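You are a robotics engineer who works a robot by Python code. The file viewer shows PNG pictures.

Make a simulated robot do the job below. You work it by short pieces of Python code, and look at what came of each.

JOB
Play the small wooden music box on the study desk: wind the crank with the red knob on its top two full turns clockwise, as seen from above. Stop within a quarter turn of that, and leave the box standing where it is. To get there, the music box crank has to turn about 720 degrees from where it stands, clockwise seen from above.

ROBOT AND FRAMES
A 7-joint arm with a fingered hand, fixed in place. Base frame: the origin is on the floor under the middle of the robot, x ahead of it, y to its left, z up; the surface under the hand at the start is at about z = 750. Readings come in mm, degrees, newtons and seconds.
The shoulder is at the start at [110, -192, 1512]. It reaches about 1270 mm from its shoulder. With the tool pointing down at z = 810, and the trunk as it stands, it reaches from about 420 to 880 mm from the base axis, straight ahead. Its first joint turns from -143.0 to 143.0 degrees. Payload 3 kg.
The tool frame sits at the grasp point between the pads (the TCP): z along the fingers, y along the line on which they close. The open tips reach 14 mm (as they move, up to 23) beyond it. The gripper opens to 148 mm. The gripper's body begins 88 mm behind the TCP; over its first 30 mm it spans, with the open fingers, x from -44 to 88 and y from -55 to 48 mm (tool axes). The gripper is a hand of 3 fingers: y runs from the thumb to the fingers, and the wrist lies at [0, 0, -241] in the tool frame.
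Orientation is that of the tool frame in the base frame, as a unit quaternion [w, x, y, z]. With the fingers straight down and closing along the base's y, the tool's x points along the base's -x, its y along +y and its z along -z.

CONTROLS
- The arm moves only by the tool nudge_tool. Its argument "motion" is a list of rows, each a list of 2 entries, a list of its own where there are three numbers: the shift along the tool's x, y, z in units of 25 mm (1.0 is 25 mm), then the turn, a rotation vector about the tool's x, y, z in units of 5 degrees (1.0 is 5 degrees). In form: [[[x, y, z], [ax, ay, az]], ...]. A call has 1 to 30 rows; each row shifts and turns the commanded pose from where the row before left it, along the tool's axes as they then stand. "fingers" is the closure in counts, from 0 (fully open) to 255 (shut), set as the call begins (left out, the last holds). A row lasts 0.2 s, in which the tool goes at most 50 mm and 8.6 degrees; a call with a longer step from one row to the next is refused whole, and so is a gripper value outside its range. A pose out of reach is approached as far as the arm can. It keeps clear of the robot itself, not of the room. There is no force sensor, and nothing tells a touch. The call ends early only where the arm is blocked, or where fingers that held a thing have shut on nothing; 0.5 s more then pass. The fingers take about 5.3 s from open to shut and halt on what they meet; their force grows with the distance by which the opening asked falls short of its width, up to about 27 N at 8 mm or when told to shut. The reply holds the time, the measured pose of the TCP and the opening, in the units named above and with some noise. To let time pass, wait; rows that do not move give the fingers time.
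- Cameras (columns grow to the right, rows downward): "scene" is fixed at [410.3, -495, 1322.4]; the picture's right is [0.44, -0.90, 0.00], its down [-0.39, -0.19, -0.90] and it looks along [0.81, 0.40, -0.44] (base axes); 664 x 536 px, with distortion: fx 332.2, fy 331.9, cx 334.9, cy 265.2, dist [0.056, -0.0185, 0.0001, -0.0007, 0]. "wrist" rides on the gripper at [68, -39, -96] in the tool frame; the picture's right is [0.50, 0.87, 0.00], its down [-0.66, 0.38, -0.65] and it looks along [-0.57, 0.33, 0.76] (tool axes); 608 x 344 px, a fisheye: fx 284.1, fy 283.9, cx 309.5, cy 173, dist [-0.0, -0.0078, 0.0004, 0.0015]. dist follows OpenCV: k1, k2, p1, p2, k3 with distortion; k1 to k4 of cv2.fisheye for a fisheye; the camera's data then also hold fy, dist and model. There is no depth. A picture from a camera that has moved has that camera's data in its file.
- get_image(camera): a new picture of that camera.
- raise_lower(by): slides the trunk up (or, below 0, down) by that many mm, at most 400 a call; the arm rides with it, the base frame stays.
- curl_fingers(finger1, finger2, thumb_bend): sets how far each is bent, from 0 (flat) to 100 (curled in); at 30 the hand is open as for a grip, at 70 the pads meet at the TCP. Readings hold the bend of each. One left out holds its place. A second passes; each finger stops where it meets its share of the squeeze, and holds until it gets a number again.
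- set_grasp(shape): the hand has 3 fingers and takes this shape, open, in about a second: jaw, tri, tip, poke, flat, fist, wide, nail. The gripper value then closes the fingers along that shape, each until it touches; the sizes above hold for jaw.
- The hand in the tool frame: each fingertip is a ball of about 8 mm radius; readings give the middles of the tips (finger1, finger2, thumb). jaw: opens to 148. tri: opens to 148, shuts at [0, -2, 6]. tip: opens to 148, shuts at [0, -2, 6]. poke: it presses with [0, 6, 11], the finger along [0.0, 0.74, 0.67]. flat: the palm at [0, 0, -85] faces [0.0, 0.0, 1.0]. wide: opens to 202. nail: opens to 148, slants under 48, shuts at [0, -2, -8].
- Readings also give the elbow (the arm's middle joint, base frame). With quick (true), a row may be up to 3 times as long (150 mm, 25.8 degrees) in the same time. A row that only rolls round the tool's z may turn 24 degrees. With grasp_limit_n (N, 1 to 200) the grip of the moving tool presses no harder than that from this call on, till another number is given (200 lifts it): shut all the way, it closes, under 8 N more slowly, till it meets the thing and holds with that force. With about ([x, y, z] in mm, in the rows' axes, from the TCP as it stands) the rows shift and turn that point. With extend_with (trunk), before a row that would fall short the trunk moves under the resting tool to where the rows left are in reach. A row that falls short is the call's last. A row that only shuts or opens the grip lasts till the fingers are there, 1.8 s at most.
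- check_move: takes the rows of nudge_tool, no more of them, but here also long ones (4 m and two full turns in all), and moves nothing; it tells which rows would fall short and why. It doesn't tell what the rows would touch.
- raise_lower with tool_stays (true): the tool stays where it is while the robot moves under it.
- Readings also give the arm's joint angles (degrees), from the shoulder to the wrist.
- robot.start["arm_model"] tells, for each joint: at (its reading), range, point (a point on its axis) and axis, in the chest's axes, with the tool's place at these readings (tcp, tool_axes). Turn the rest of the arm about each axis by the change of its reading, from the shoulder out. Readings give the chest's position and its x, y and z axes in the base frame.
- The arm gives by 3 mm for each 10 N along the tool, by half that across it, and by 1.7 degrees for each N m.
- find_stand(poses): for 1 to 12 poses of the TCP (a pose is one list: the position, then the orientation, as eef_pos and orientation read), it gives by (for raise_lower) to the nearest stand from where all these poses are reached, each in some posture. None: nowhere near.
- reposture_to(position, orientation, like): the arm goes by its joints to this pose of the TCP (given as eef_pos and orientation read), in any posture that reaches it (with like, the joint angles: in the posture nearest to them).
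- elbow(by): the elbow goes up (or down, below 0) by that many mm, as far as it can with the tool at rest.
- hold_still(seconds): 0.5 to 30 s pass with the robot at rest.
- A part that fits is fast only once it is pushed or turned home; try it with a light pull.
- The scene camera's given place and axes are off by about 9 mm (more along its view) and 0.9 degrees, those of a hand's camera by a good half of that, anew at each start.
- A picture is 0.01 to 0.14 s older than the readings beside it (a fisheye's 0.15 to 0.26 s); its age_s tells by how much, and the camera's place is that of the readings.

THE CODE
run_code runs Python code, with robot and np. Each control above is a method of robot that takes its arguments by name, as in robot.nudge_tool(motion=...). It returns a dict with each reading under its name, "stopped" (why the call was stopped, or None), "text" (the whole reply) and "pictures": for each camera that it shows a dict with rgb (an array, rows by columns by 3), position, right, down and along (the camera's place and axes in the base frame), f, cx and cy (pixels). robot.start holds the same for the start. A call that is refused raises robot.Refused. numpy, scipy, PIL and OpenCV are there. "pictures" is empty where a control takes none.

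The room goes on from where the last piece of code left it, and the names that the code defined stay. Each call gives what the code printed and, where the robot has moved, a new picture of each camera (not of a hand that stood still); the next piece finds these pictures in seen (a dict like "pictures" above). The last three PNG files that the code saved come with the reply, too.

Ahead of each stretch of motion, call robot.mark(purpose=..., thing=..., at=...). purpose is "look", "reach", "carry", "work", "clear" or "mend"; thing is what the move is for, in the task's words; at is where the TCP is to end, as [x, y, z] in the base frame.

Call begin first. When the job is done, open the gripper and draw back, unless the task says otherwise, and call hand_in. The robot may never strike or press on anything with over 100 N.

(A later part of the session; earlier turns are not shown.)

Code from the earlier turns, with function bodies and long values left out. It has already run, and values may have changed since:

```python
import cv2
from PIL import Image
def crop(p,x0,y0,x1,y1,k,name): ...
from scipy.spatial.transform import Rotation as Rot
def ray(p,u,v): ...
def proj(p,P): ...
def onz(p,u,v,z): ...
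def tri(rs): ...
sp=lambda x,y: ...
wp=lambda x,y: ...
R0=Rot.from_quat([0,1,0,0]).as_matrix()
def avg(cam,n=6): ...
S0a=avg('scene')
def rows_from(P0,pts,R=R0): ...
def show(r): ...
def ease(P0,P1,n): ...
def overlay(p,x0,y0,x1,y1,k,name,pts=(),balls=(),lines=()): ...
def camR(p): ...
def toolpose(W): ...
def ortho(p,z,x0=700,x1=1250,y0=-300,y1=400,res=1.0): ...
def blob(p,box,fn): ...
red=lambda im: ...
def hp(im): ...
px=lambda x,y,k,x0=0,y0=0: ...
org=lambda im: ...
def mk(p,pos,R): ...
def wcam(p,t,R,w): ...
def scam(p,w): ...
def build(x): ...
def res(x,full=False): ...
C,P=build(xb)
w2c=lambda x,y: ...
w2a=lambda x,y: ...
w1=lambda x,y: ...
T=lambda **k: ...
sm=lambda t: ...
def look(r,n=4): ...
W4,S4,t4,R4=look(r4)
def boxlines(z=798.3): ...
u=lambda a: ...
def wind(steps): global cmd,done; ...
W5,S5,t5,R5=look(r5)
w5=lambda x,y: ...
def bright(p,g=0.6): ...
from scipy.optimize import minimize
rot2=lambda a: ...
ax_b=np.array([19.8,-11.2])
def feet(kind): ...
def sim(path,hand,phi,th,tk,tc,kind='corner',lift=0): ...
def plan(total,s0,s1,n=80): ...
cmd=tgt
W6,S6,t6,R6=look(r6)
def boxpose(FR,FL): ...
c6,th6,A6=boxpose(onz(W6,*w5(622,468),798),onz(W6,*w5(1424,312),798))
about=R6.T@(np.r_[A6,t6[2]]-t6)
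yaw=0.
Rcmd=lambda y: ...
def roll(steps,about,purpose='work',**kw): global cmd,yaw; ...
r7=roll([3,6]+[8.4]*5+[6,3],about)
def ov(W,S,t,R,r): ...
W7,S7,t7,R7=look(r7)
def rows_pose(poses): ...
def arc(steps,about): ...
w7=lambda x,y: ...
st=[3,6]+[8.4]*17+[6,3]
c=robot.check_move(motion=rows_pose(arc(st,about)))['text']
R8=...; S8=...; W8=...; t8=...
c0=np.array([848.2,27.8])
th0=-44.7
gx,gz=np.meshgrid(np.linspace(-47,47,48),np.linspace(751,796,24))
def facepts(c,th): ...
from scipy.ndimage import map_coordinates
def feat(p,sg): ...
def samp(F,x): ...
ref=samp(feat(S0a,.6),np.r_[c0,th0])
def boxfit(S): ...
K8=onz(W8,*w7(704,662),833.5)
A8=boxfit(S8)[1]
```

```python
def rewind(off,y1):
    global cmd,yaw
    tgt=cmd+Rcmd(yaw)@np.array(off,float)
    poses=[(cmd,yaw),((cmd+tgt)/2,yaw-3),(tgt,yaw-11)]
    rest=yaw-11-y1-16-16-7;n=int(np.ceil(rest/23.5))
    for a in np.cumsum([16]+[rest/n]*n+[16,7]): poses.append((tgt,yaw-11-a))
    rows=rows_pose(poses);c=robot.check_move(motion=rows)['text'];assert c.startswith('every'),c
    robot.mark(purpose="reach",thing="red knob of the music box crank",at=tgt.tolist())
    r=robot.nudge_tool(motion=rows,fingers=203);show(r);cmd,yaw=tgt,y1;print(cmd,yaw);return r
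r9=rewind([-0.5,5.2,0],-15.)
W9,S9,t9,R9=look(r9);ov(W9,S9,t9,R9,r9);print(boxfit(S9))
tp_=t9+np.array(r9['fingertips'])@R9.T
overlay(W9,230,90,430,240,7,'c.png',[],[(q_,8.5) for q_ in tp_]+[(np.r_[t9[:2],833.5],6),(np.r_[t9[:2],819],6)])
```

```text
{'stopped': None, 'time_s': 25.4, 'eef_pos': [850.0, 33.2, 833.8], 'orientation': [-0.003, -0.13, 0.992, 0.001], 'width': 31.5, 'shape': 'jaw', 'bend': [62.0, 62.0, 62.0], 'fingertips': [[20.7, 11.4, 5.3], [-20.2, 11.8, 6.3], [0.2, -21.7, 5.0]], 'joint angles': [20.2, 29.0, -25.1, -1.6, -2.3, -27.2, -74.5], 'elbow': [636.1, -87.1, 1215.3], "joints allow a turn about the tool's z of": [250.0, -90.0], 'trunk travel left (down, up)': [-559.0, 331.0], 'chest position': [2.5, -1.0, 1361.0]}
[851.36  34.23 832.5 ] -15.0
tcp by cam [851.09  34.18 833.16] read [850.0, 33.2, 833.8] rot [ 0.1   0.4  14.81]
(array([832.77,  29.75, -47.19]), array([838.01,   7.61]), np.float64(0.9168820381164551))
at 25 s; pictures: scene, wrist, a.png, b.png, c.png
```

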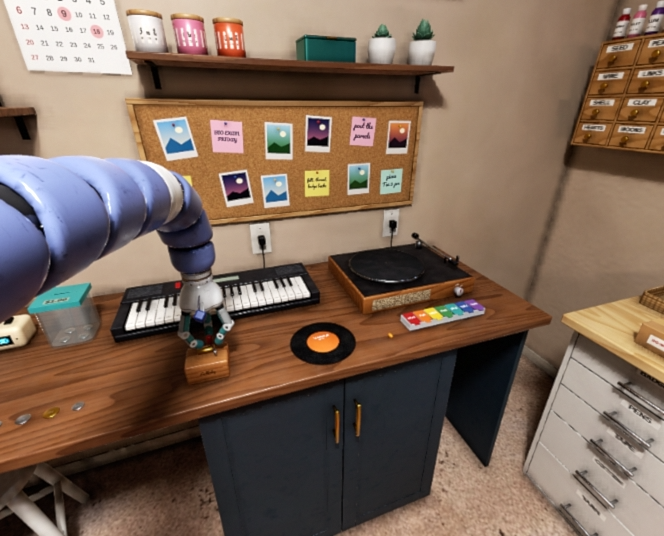

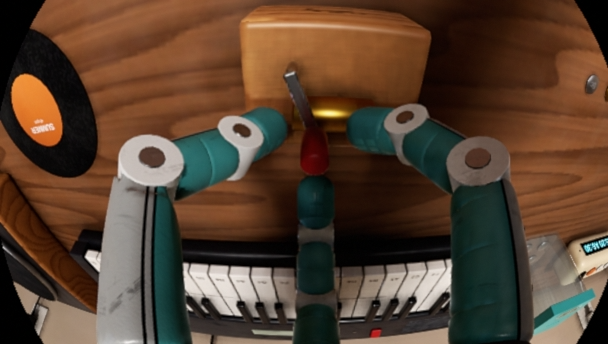

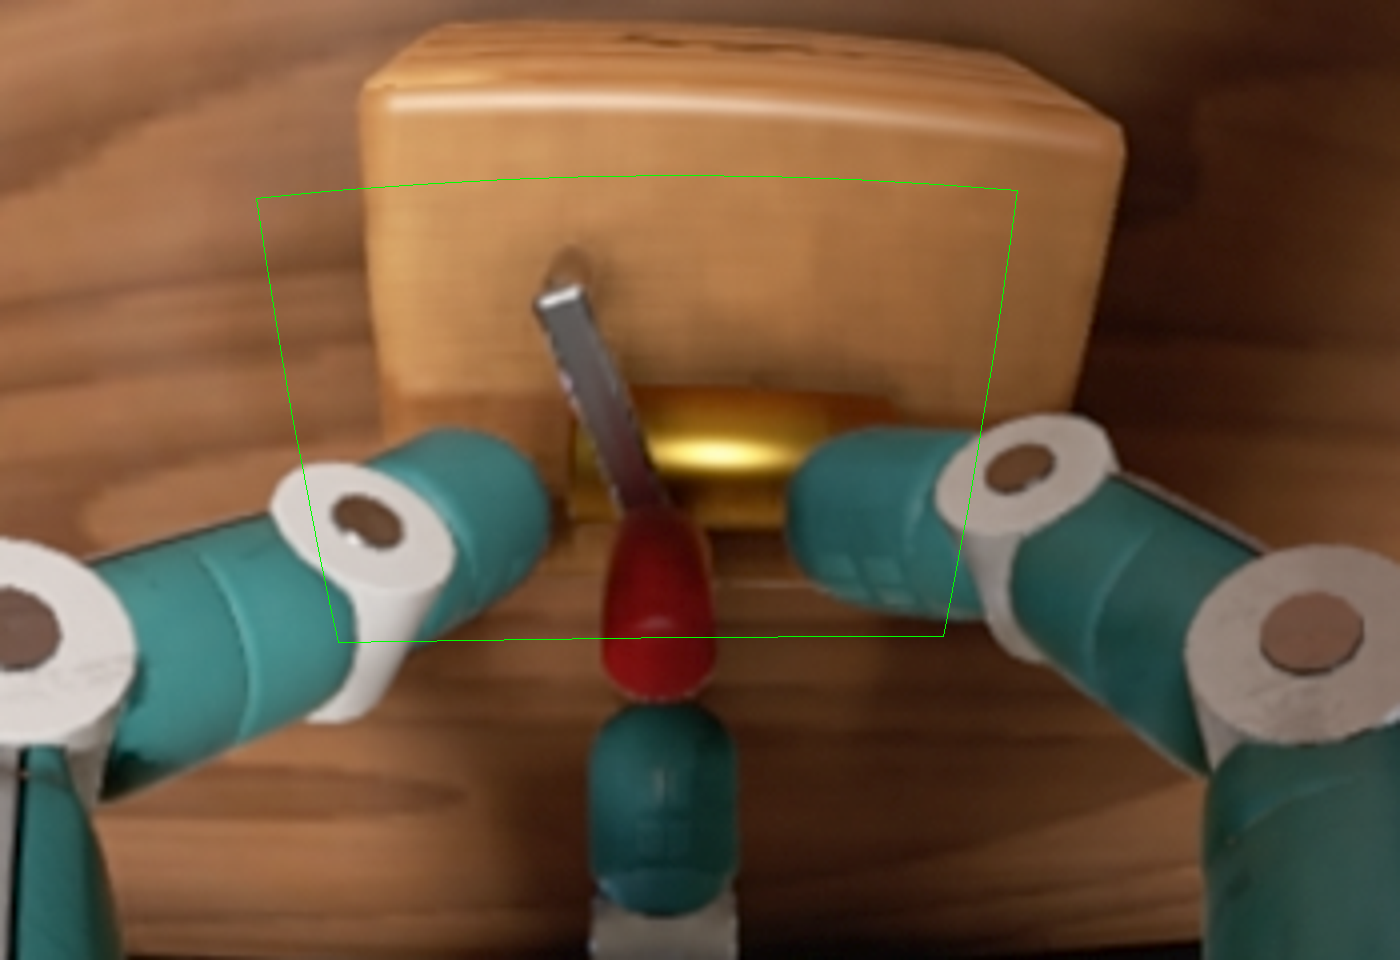

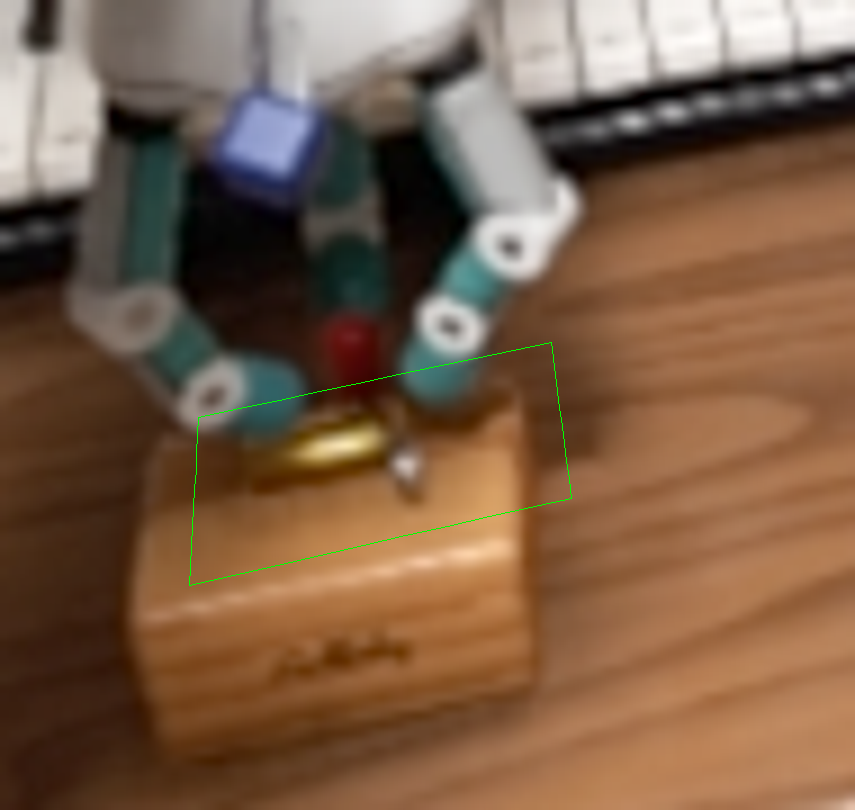

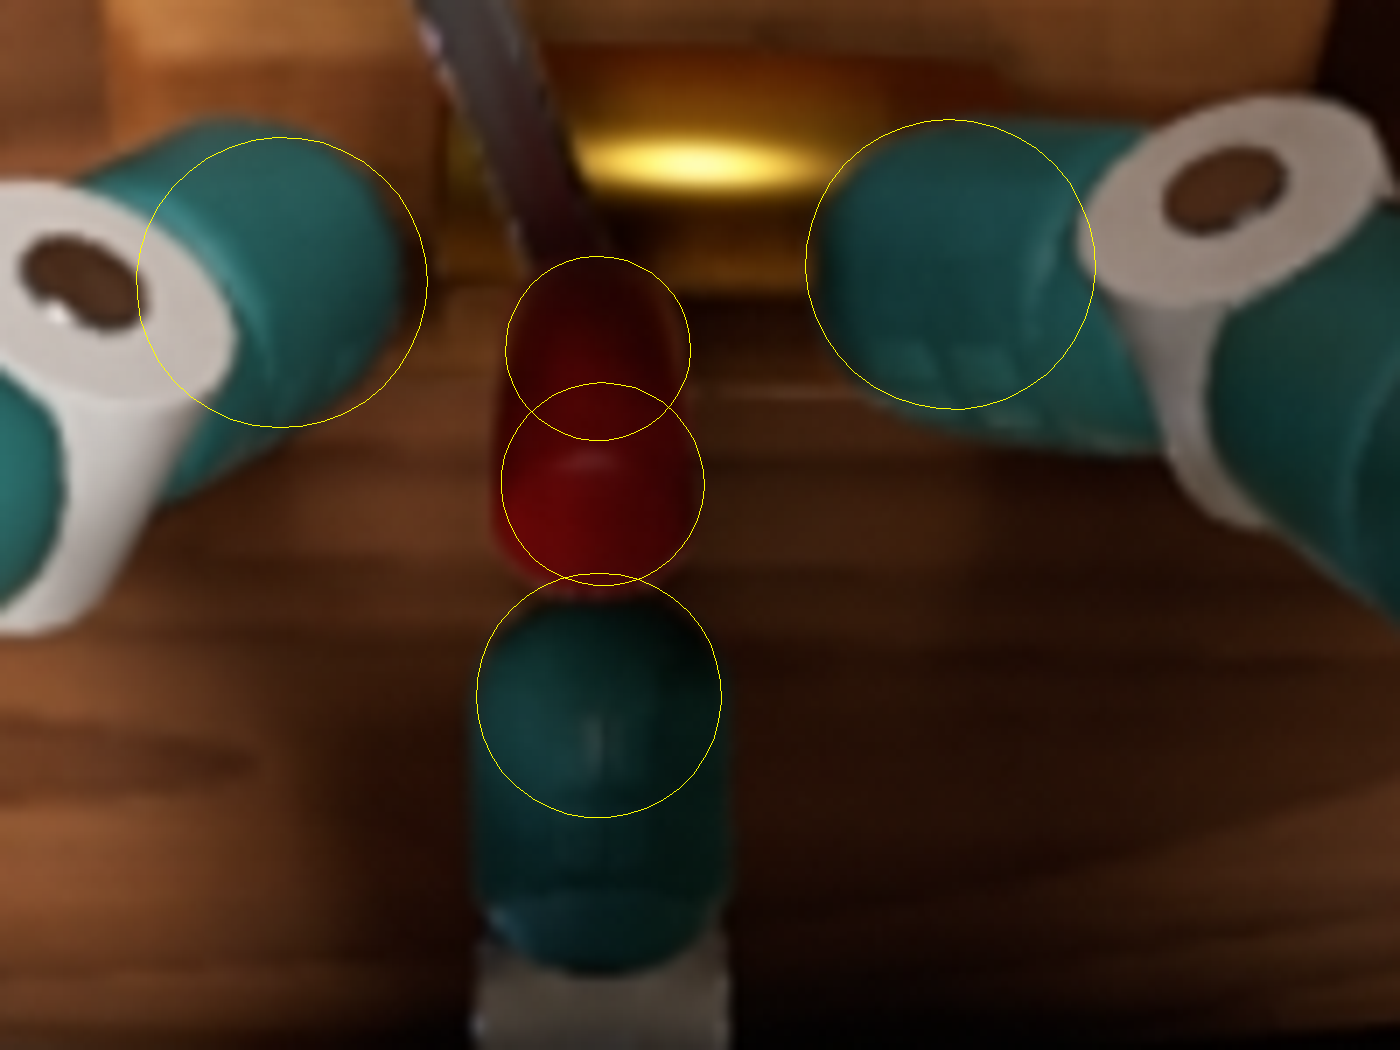

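```python
print('base',onz(W9,*w7(570,270),798.5),'armend',onz(W9,*w7(559,297),811),'arm',onz(W9,*w7(641,497),811),'knob',onz(W9,*px(592,497,7,230,90),833.5))
c9,th9,A9=boxpose(onz(W9,*w7(360,88),798),onz(W9,*w7(1128,130),798));print(c9,th9,A9,t9)
robot.mark(purpose="reach",thing="red knob of the music box crank",at=cmd.tolist())
r10=robot.nudge_tool(motion=[[[0,0,0],[0,0,0]]],fingers=255,grasp_limit_n=8);show(r10)
W10,S10,t10,R10=look(r10);ov(W10,S10,t10,R10,r10);print(boxfit(S10))
```

```text
base [838.5    6.87 798.5 ] armend [837.98   5.65 811.  ] arm [849.72  29.6  811.  ] knob [851.67  33.94 833.5 ]
[831.88  28.92] -46.66157245638936 [837.32   6.83] [850.54  33.69 833.48]
{'stopped': None, 'time_s': 27.2, 'eef_pos': [850.4, 33.6, 833.6], 'orientation': [-0.003, -0.127, 0.992, 0.0], 'width': 8.5, 'shape': 'jaw', 'bend': [68.0, 69.0, 68.0], 'fingertips': [[10.2, 5.9, 5.6], [-8.9, 6.4, 5.4], [0.1, -11.1, 4.5]], 'joint angles': [20.1, 28.9, -25.0, -1.6, -2.4, -27.2, -74.4], 'elbow': [636.1, -87.1, 1215.3], "joints allow a turn about the tool's z of": [260.0, -90.0], 'trunk travel left (down, up)': [-564.0, 326.0], 'chest position': [2.6, -0.9, 1361.0]}
tcp by cam [851.34  34.53 832.97] read [850.4, 33.6, 833.6] rot [ 0.1   0.38 14.68]
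(array([832.94,  29.66, -47.51]), array([838.05,   7.5 ]), np.float64(0.9205679893493652))
at 27 s; pictures: scene, wrist, a.png, b.png
```

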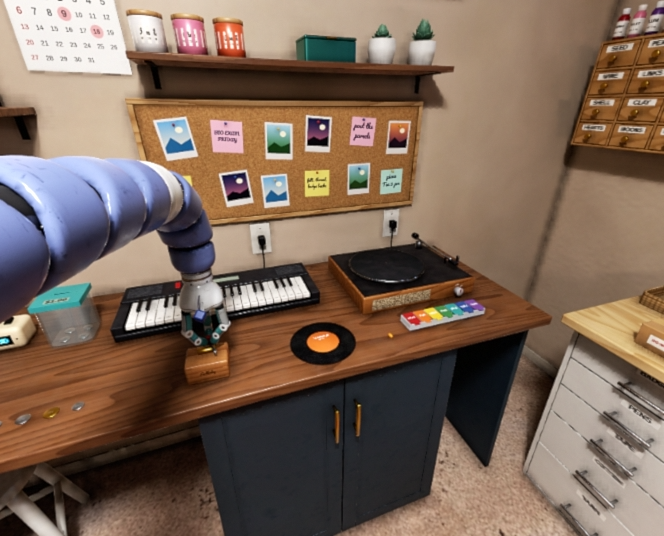

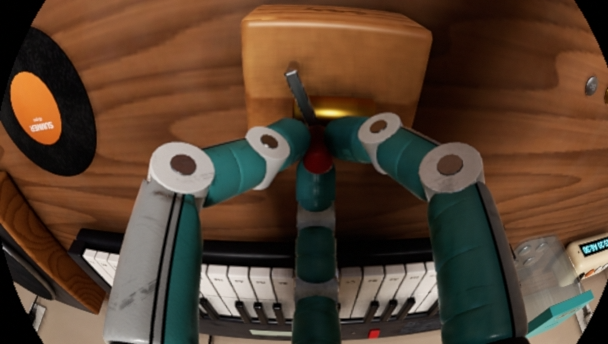

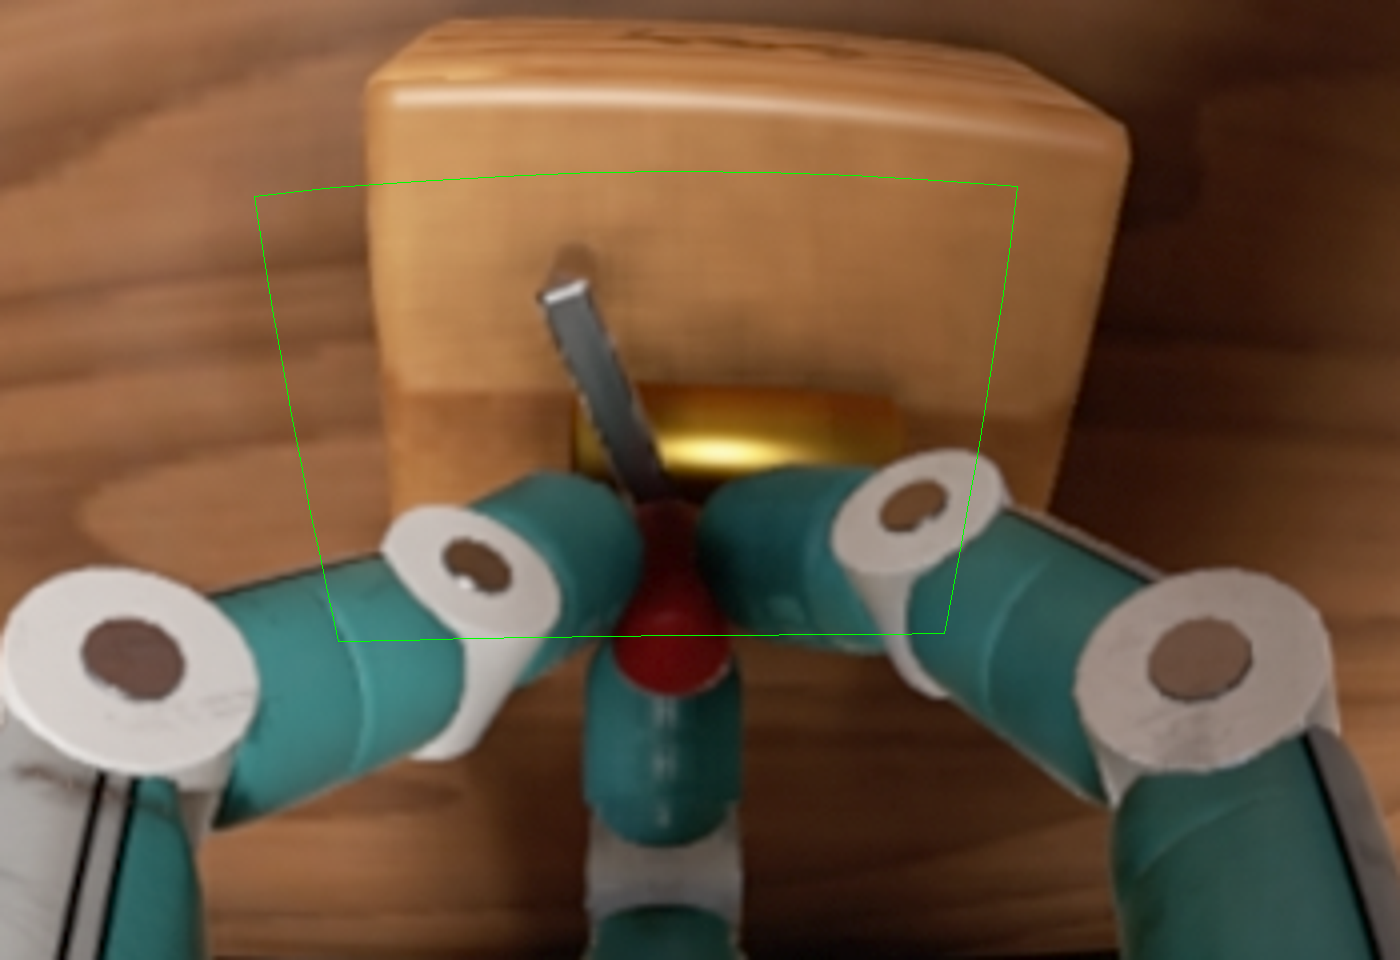

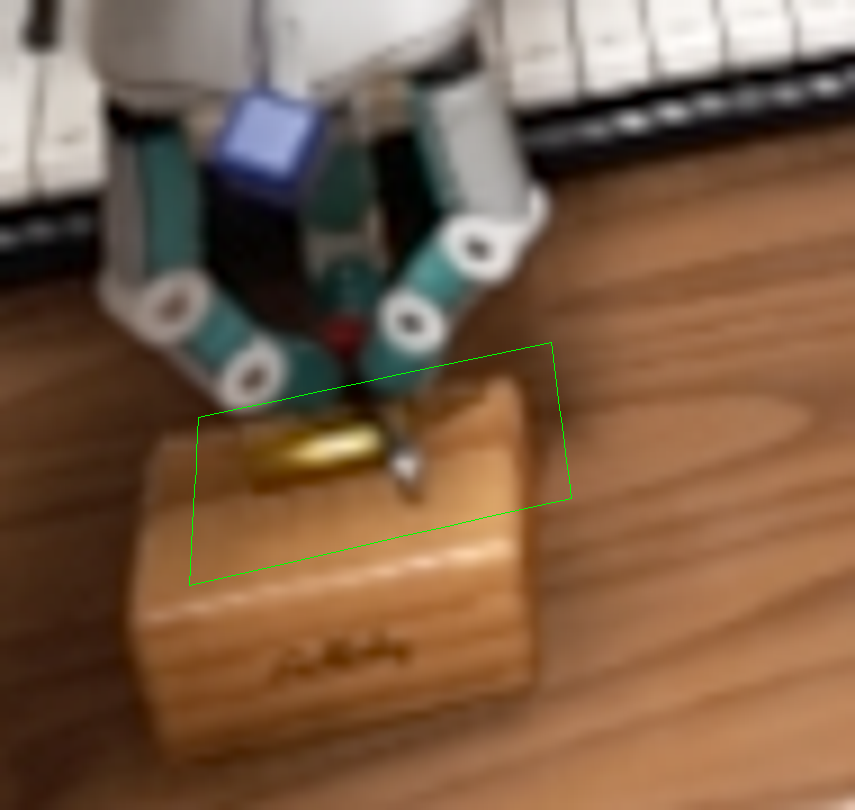

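```python
def wind2(steps,axis_rel,shift=(0,0),s0=0,s1=1,dz=0.):
    global cmd,yaw
    ab=Rcmd(yaw).T@np.r_[axis_rel,0];piv=cmd+np.r_[axis_rel,0]
    poses=[(piv+np.r_[shift,0]*sm((a-s0)/(s1-s0))+[0,0,dz*sm(a/30)]-Rcmd(yaw+a)@ab,yaw+a) for a in np.cumsum(steps)]
    rows=rows_pose(poses);c=robot.check_move(motion=rows)['text'];assert c.startswith('every'),c
    robot.mark(purpose="work",thing="music box crank",at=poses[-1][0].tolist())
    r=robot.nudge_tool(motion=rows);show(r);cmd,yaw=poses[-1];print(cmd,yaw);return r
r11=wind2([3,6]+[8.45]*26+[6,3],np.array([838.3,7.0])-[850.8,34.0],shift=(16,-1),s0=20,s1=115)
W11,S11,t11,R11=look(r11);ov(W11,S11,t11,R11,r11);print(boxfit(S11))
```

```text
{'stopped': None, 'time_s': 33.6, 'eef_pos': [825.2, 1.6, 834.7], 'orientation': [-0.002, 0.931, -0.364, 0.0], 'width': 9.0, 'shape': 'jaw', 'bend': [68.0, 68.0, 68.0], 'fingertips': [[10.9, 6.8, 5.3], [-10.0, 6.0, 5.5], [0.1, -11.1, 4.5]], 'joint angles': [21.4, 18.2, -27.6, 11.4, -30.4, -36.7, 149.2], 'elbow': [571.8, -73.9, 1108.6], "joints allow a turn about the tool's z of": [20.0, -330.0], 'trunk travel left (down, up)': [-564.0, 326.0], 'chest position': [2.1, -0.9, 1361.4]}
[825.36   2.36 832.5 ] 222.6999999999999
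tcp by cam [824.78   3.23 832.47] read [825.2, 1.6, 834.7] rot [ -0.    -0.34 137.18]
(array([846.45,  27.89, -40.8 ]), array([854.12,   6.47]), np.float64(0.836725652217865))
at 34 s; pictures: scene, wrist, a.png, b.png
```

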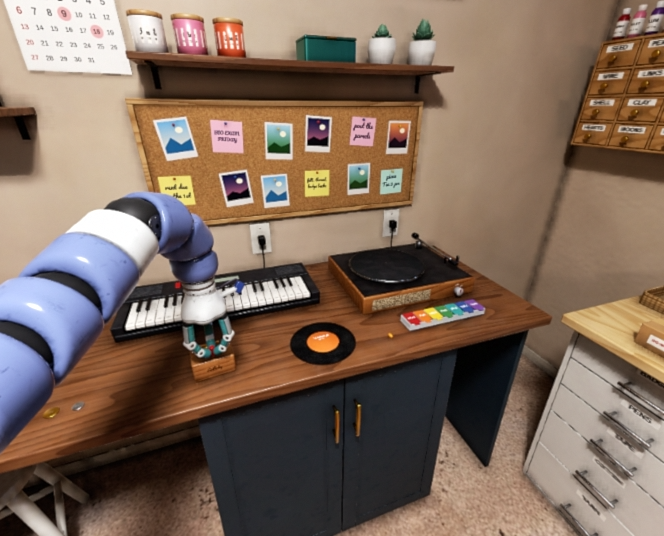

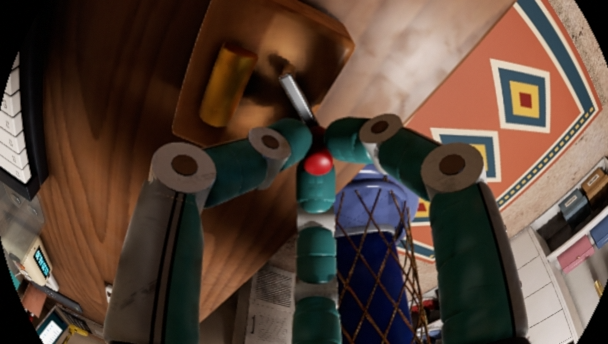

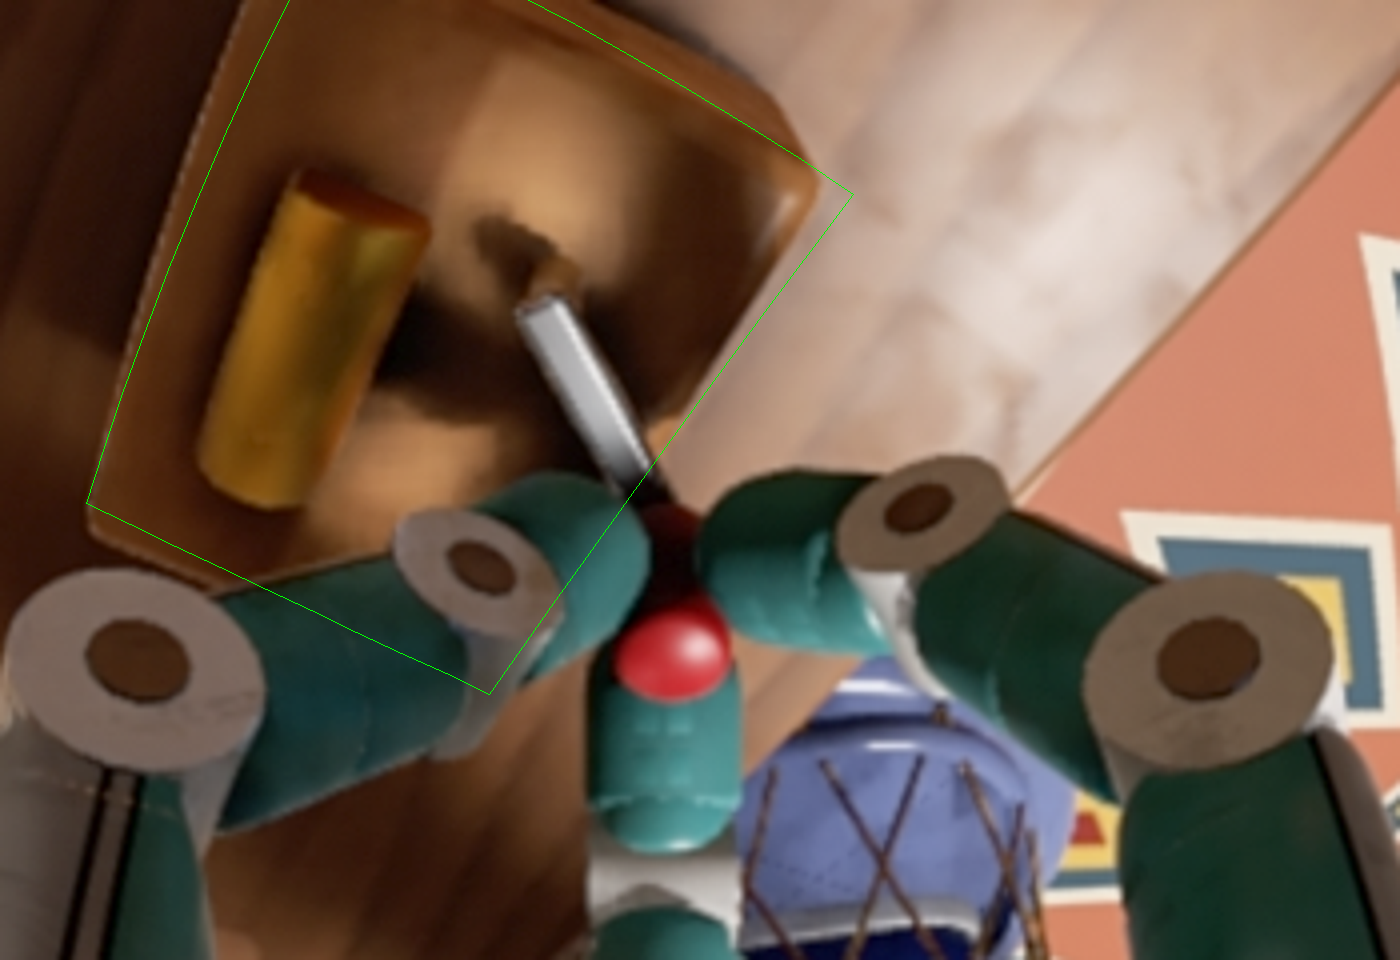

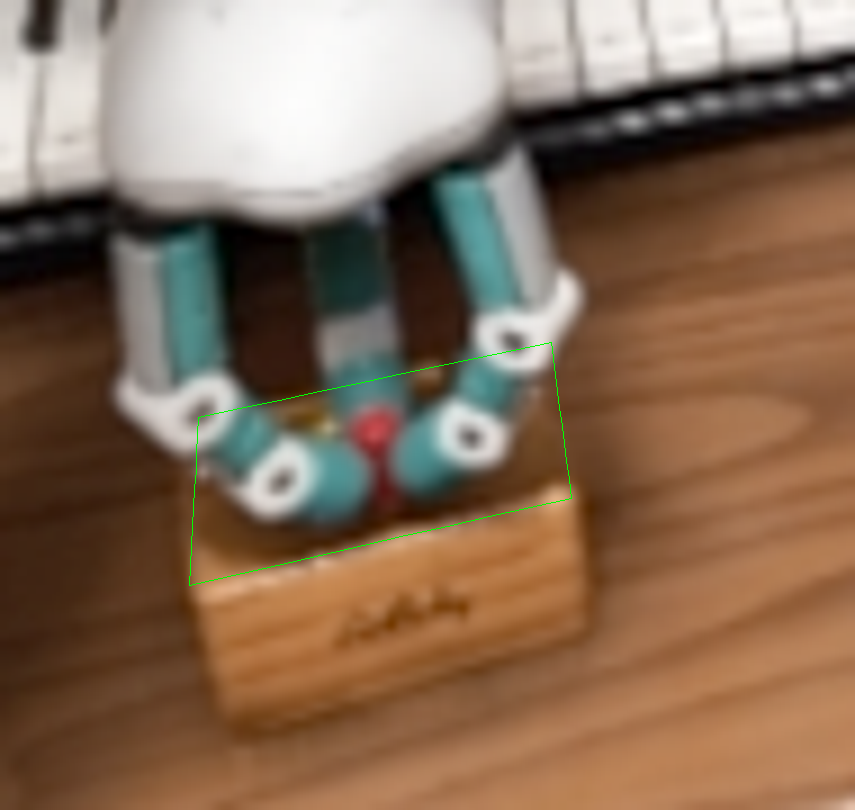

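```python
r12=rewind([0,0.8,0],-12.)
W12,S12,t12,R12=look(r12);ov(W12,S12,t12,R12,r12);print(boxfit(S12))
tp_=t12+np.array(r12['fingertips'])@R12.T
overlay(W12,230,90,430,240,7,'c.png',[],[(q_,8.5) for q_ in tp_]+[(np.r_[t12[:2],833.5],6),(np.r_[t12[:2],819],6)])
```

```text
{'stopped': None, 'time_s': 37.8, 'eef_pos': [822.8, 2.3, 834.1], 'orientation': [0.0, -0.103, 0.995, 0.003], 'width': 29.8, 'shape': 'jaw', 'bend': [62.0, 62.0, 62.0], 'fingertips': [[20.0, 11.9, 5.9], [-19.9, 10.9, 5.7], [-0.5, -22.2, 6.8]], 'joint angles': [33.2, 29.2, -32.4, -2.2, -2.1, -26.8, -70.0], 'elbow': [612.5, -130.4, 1219.5], "joints allow a turn about the tool's z of": [260.0, -100.0], 'trunk travel left (down, up)': [-564.0, 326.0], 'chest position': [2.4, -1.2, 1361.2]}
[824.82   1.78 832.5 ] -12.0
tcp by cam [822.72   3.25 832.19] read [822.8, 2.3, 834.1] rot [ 0.31  0.25 11.9 ]
(array([846.85,  28.12, -40.75]), array([854.53,   6.71]), np.float64(0.861230731010437))
at 38 s; pictures: scene, wrist, a.png, b.png, c.png
```

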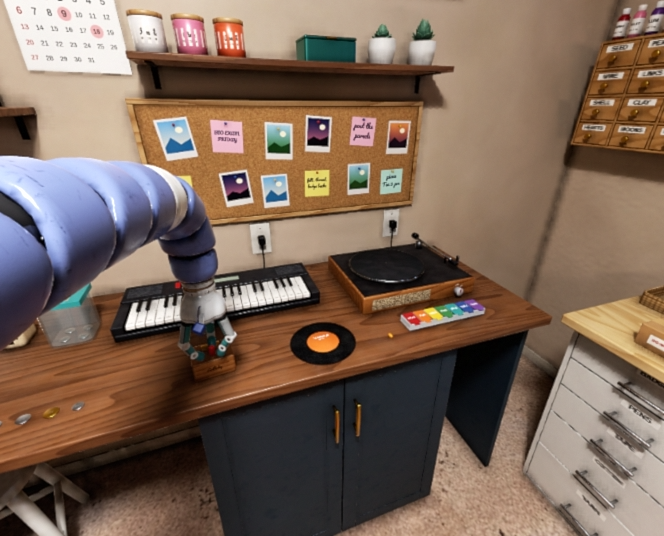

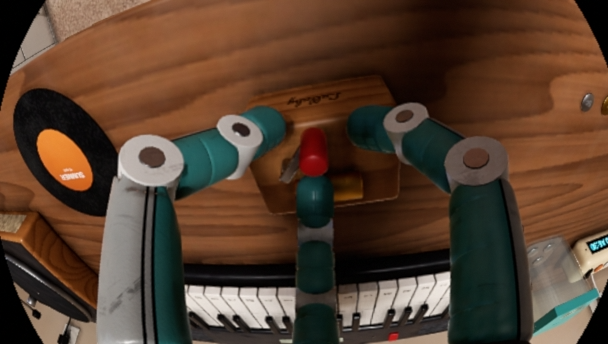

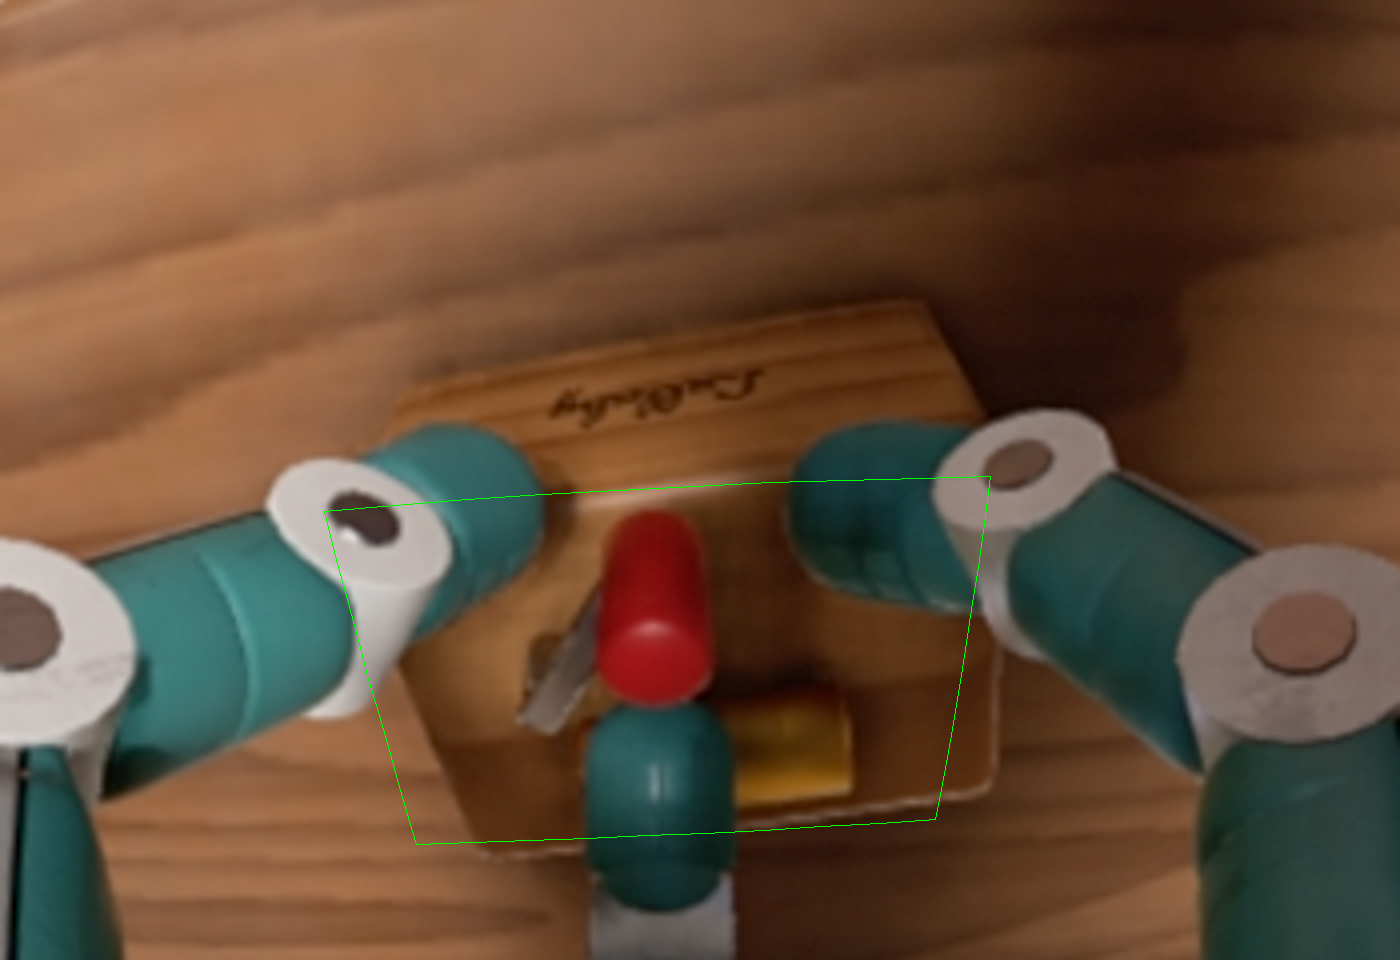

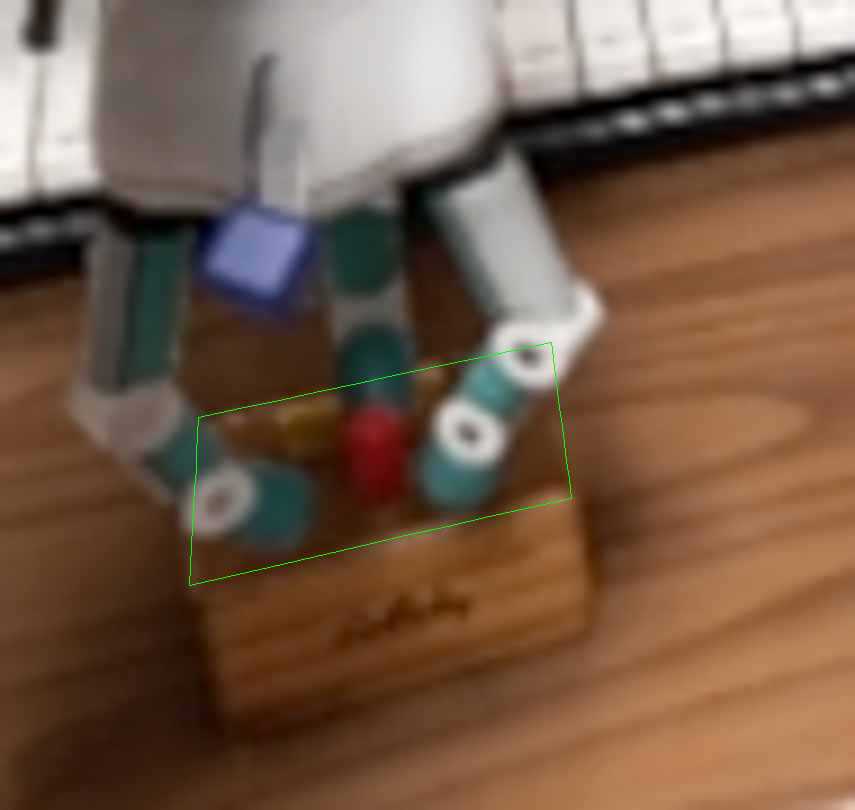

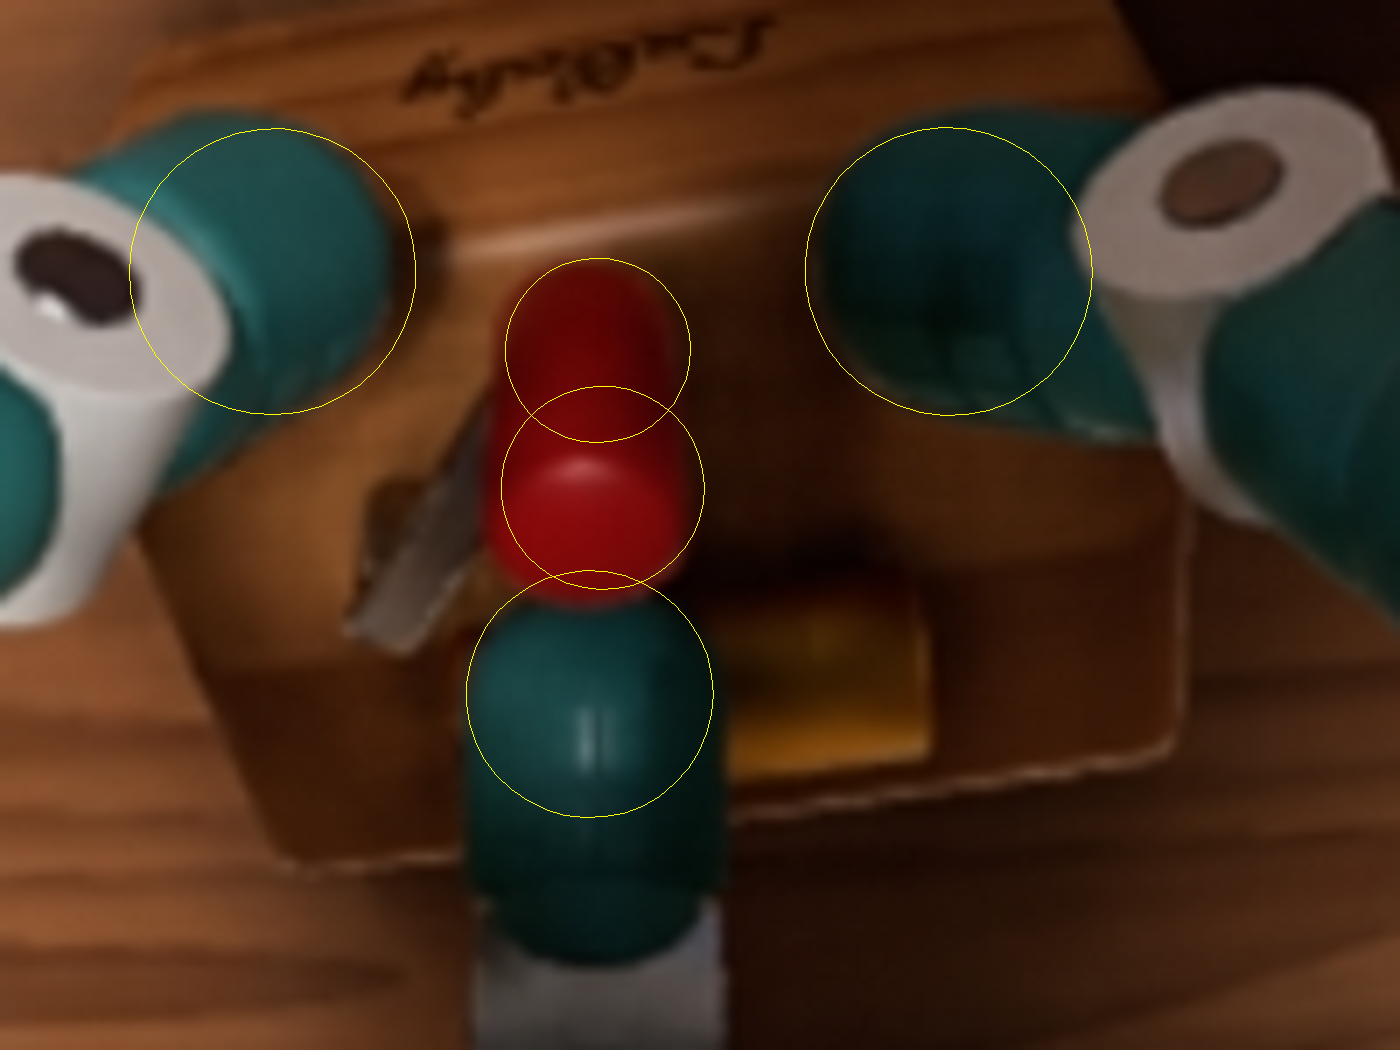

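```python
K12=onz(W12,*px(583,505,7,230,90),833.5);A12=onz(W12,*w7(552,652),798.5);print(K12,A12,onz(W12,*w7(537,725),811))
d=np.array([854.2,6.7])-K12[:2];print(np.linalg.norm(d),np.degrees(np.arctan2(*(-d)[::-1])));d*=30/np.linalg.norm(d)
tgt=cmd+np.r_[np.clip(K12[:2]-t12[:2],-2,2)*.8,0]
robot.mark(purpose="reach",thing="red knob of the music box crank",at=tgt.tolist())
r13=robot.nudge_tool(motion=rows_pose([(tgt,yaw)]+[(tgt,yaw)]*3),fingers=255,grasp_limit_n=8);cmd=tgt;show(r13)
if r13['stopped'] is None and 5<r13['width']<14:
    r14=wind2([3,6]+[8.5]*25+[6,3],d)
    W14,S14,t14,R14=look(r14);ov(W14,S14,t14,R14,r14);print(boxfit(S14))
```

```text
[824.51   2.79 833.5 ] [854.85  11.35 798.5 ] [857.97  12.09 811.  ]
29.94382489429141 -172.50245445226875
{'stopped': None, 'time_s': 39.2, 'eef_pos': [824.1, 1.7, 833.9], 'orientation': [-0.001, -0.103, 0.995, 0.003], 'width': 7.2, 'shape': 'jaw', 'bend': [68.0, 68.0, 68.0], 'fingertips': [[10.3, 6.3, 6.4], [-10.0, 4.3, 6.2], [-0.5, -12.7, 6.0]], 'joint angles': [32.8, 29.1, -32.1, -2.1, -2.2, -26.8, -70.1], 'elbow': [615.0, -127.3, 1219.2], "joints allow a turn about the tool's z of": [260.0, -100.0], 'trunk travel left (down, up)': [-564.0, 326.0], 'chest position': [2.5, -1.2, 1361.2]}
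{'stopped': None, 'time_s': 45.7, 'eef_pos': [878.9, -15.8, 834.4], 'orientation': [-0.001, 0.944, -0.331, 0.001], 'width': 6.7, 'shape': 'jaw', 'bend': [68.0, 68.0, 68.0], 'fingertips': [[10.3, 6.3, 6.4], [-10.1, 5.4, 6.2], [0.0, -11.7, 6.2]], 'joint angles': [-3.6, 20.6, -7.2, 12.4, -7.3, -37.3, 142.3], 'elbow': [619.1, -74.4, 1103.5], "joints allow a turn about the tool's z of": [30.0, -320.0], 'trunk travel left (down, up)': [-564.0, 326.0], 'chest position': [2.5, -1.0, 1361.1]}
[877.9  -14.75 832.5 ] 218.5
tcp by cam [877.06 -13.83 831.92] read [878.9, -15.8, 834.4] rot [ -0.08  -0.05 141.32]
(array([846.82,  23.71, -44.1 ]), array([853.24,   1.89]), np.float64(0.948271632194519))
at 46 s; pictures: scene, wrist, a.png, b.png
```

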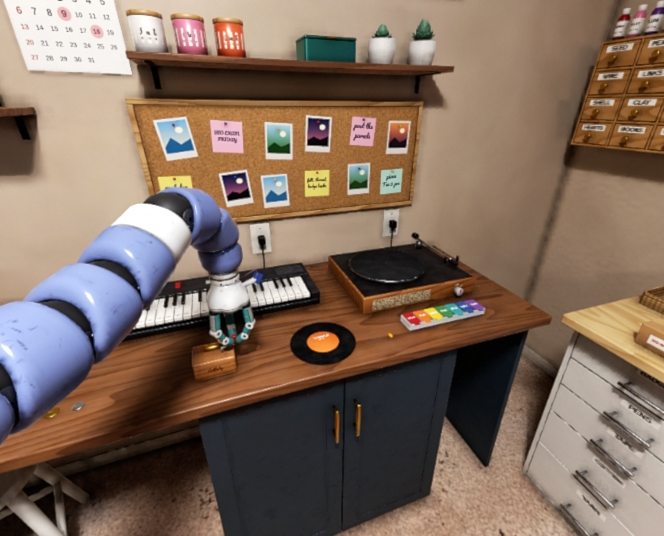

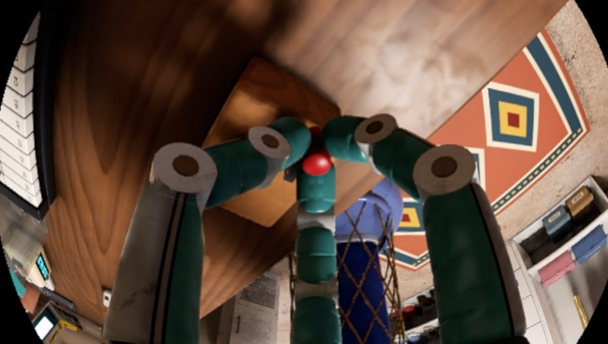

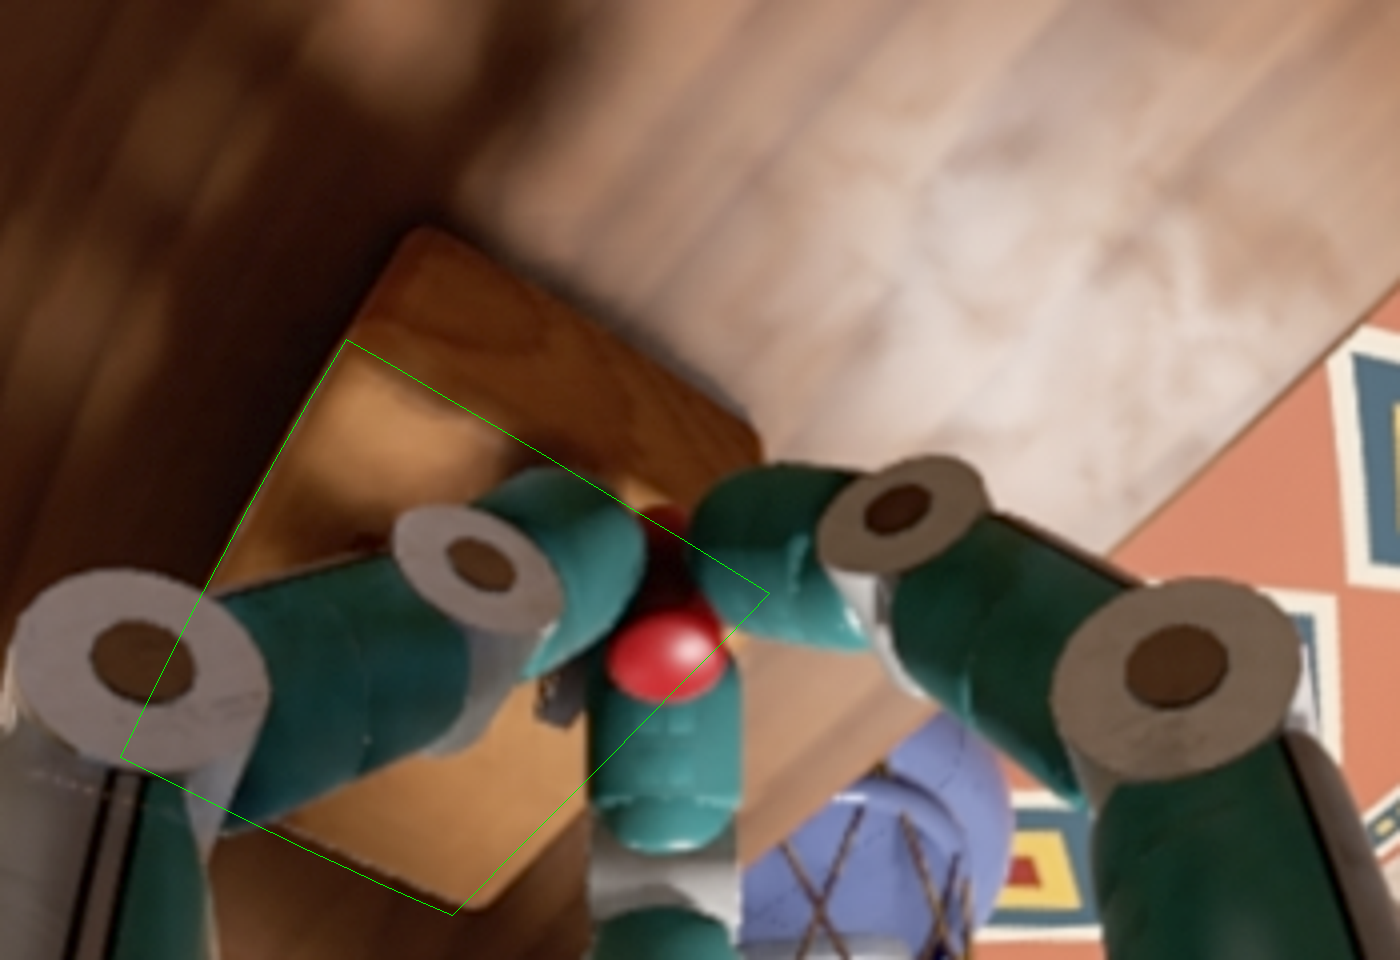

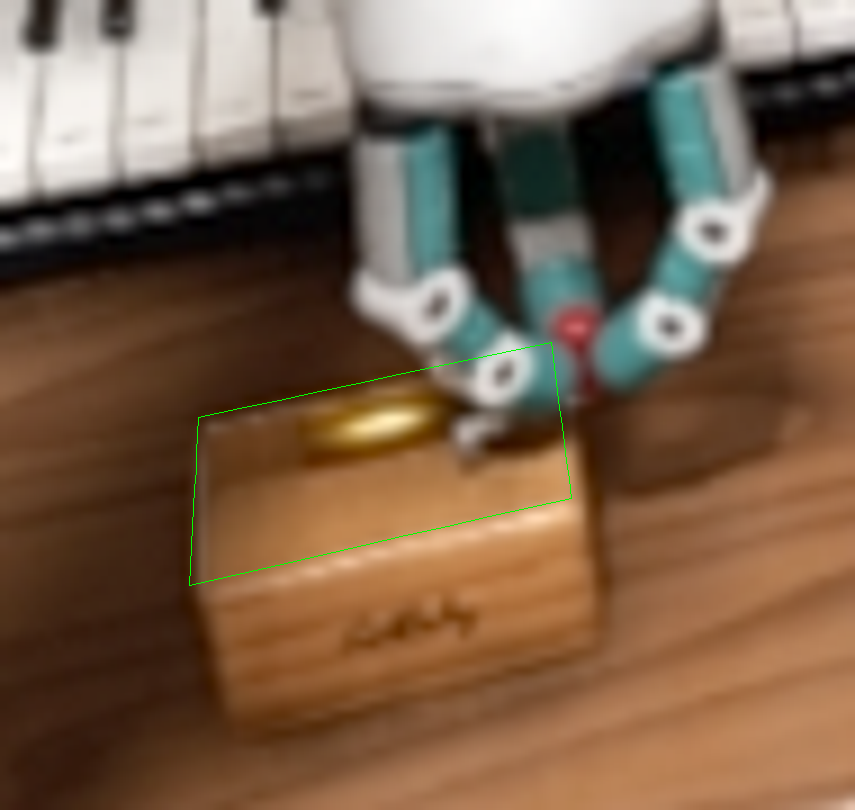

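```python
zs=np.r_[0.2,0.5,1.0,1+129*sm(np.linspace(0,1,15)[1:])]
poses=[(cmd+[0,0,z],yaw) for z in zs];rows=rows_pose(poses)
c=robot.check_move(motion=rows)['text'];print(c)
if c.startswith('every'):
    robot.mark(purpose="clear",thing="music box crank",at=poses[-1][0].tolist())
    r15=robot.nudge_tool(motion=rows,fingers=0);cmd=poses[-1][0];show(r15)
    W15,S15,t15,R15=look(r15);ov(W15,S15,t15,R15,r15);bf=boxfit(S15);print(bf)
    kc=blob(S15,(224,326,246,350),red)[0];Kf=onz(S15,*kc,828.7);print(Kf,onz(C['S'],233.36,338.51,828.7))
    print('turned',720-(np.degrees(np.arctan2(*(Kf[:2]-bf[1])[::-1]))-bf[0][2]))
    Image.fromarray(np.hstack([S0a['rgb'][320:390,175:255],S15['rgb'][320:390,175:255]])).resize((1440,630),Image.BICUBIC).save('c.png')
```

```text
every row is in reach
fingertips at the last pose, as now bent (base frame): [[882.0, -26.0, 958.0], [866.0, -14.0, 958.0], [885.0, -7.0, 958.0]]
{'stopped': None, 'time_s': 51.0, 'eef_pos': [879.2, -15.7, 964.6], 'orientation': [0.0, 0.944, -0.33, 0.0], 'width': 147.4, 'shape': 'jaw', 'bend': [30.0, 30.0, 30.0], 'fingertips': [[71.0, 41.1, 6.7], [-71.2, 41.1, 6.3], [-0.8, -82.0, 5.6]], 'joint angles': [20.2, 25.7, -23.6, 8.5, -10.5, -38.2, 150.4], 'elbow': [633.0, -113.8, 1228.4], "joints allow a turn about the tool's z of": [20.0, -320.0], 'trunk travel left (down, up)': [-564.0, 326.0], 'chest position': [2.5, -1.1, 1360.8]}
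tcp by cam [876.88 -14.7  962.66] read [879.2, -15.7, 964.6] rot [  0.03   0.03 141.42]
(array([846.75,  23.98, -44.04]), array([853.2 ,   2.17]), np.float64(0.9475201368331909))
[877.06 -16.42 828.7 ] [874.3  -17.51 828.7 ]
turned 713.8845340867325
at 51 s; pictures: scene, wrist, a.png, b.png, c.png
```

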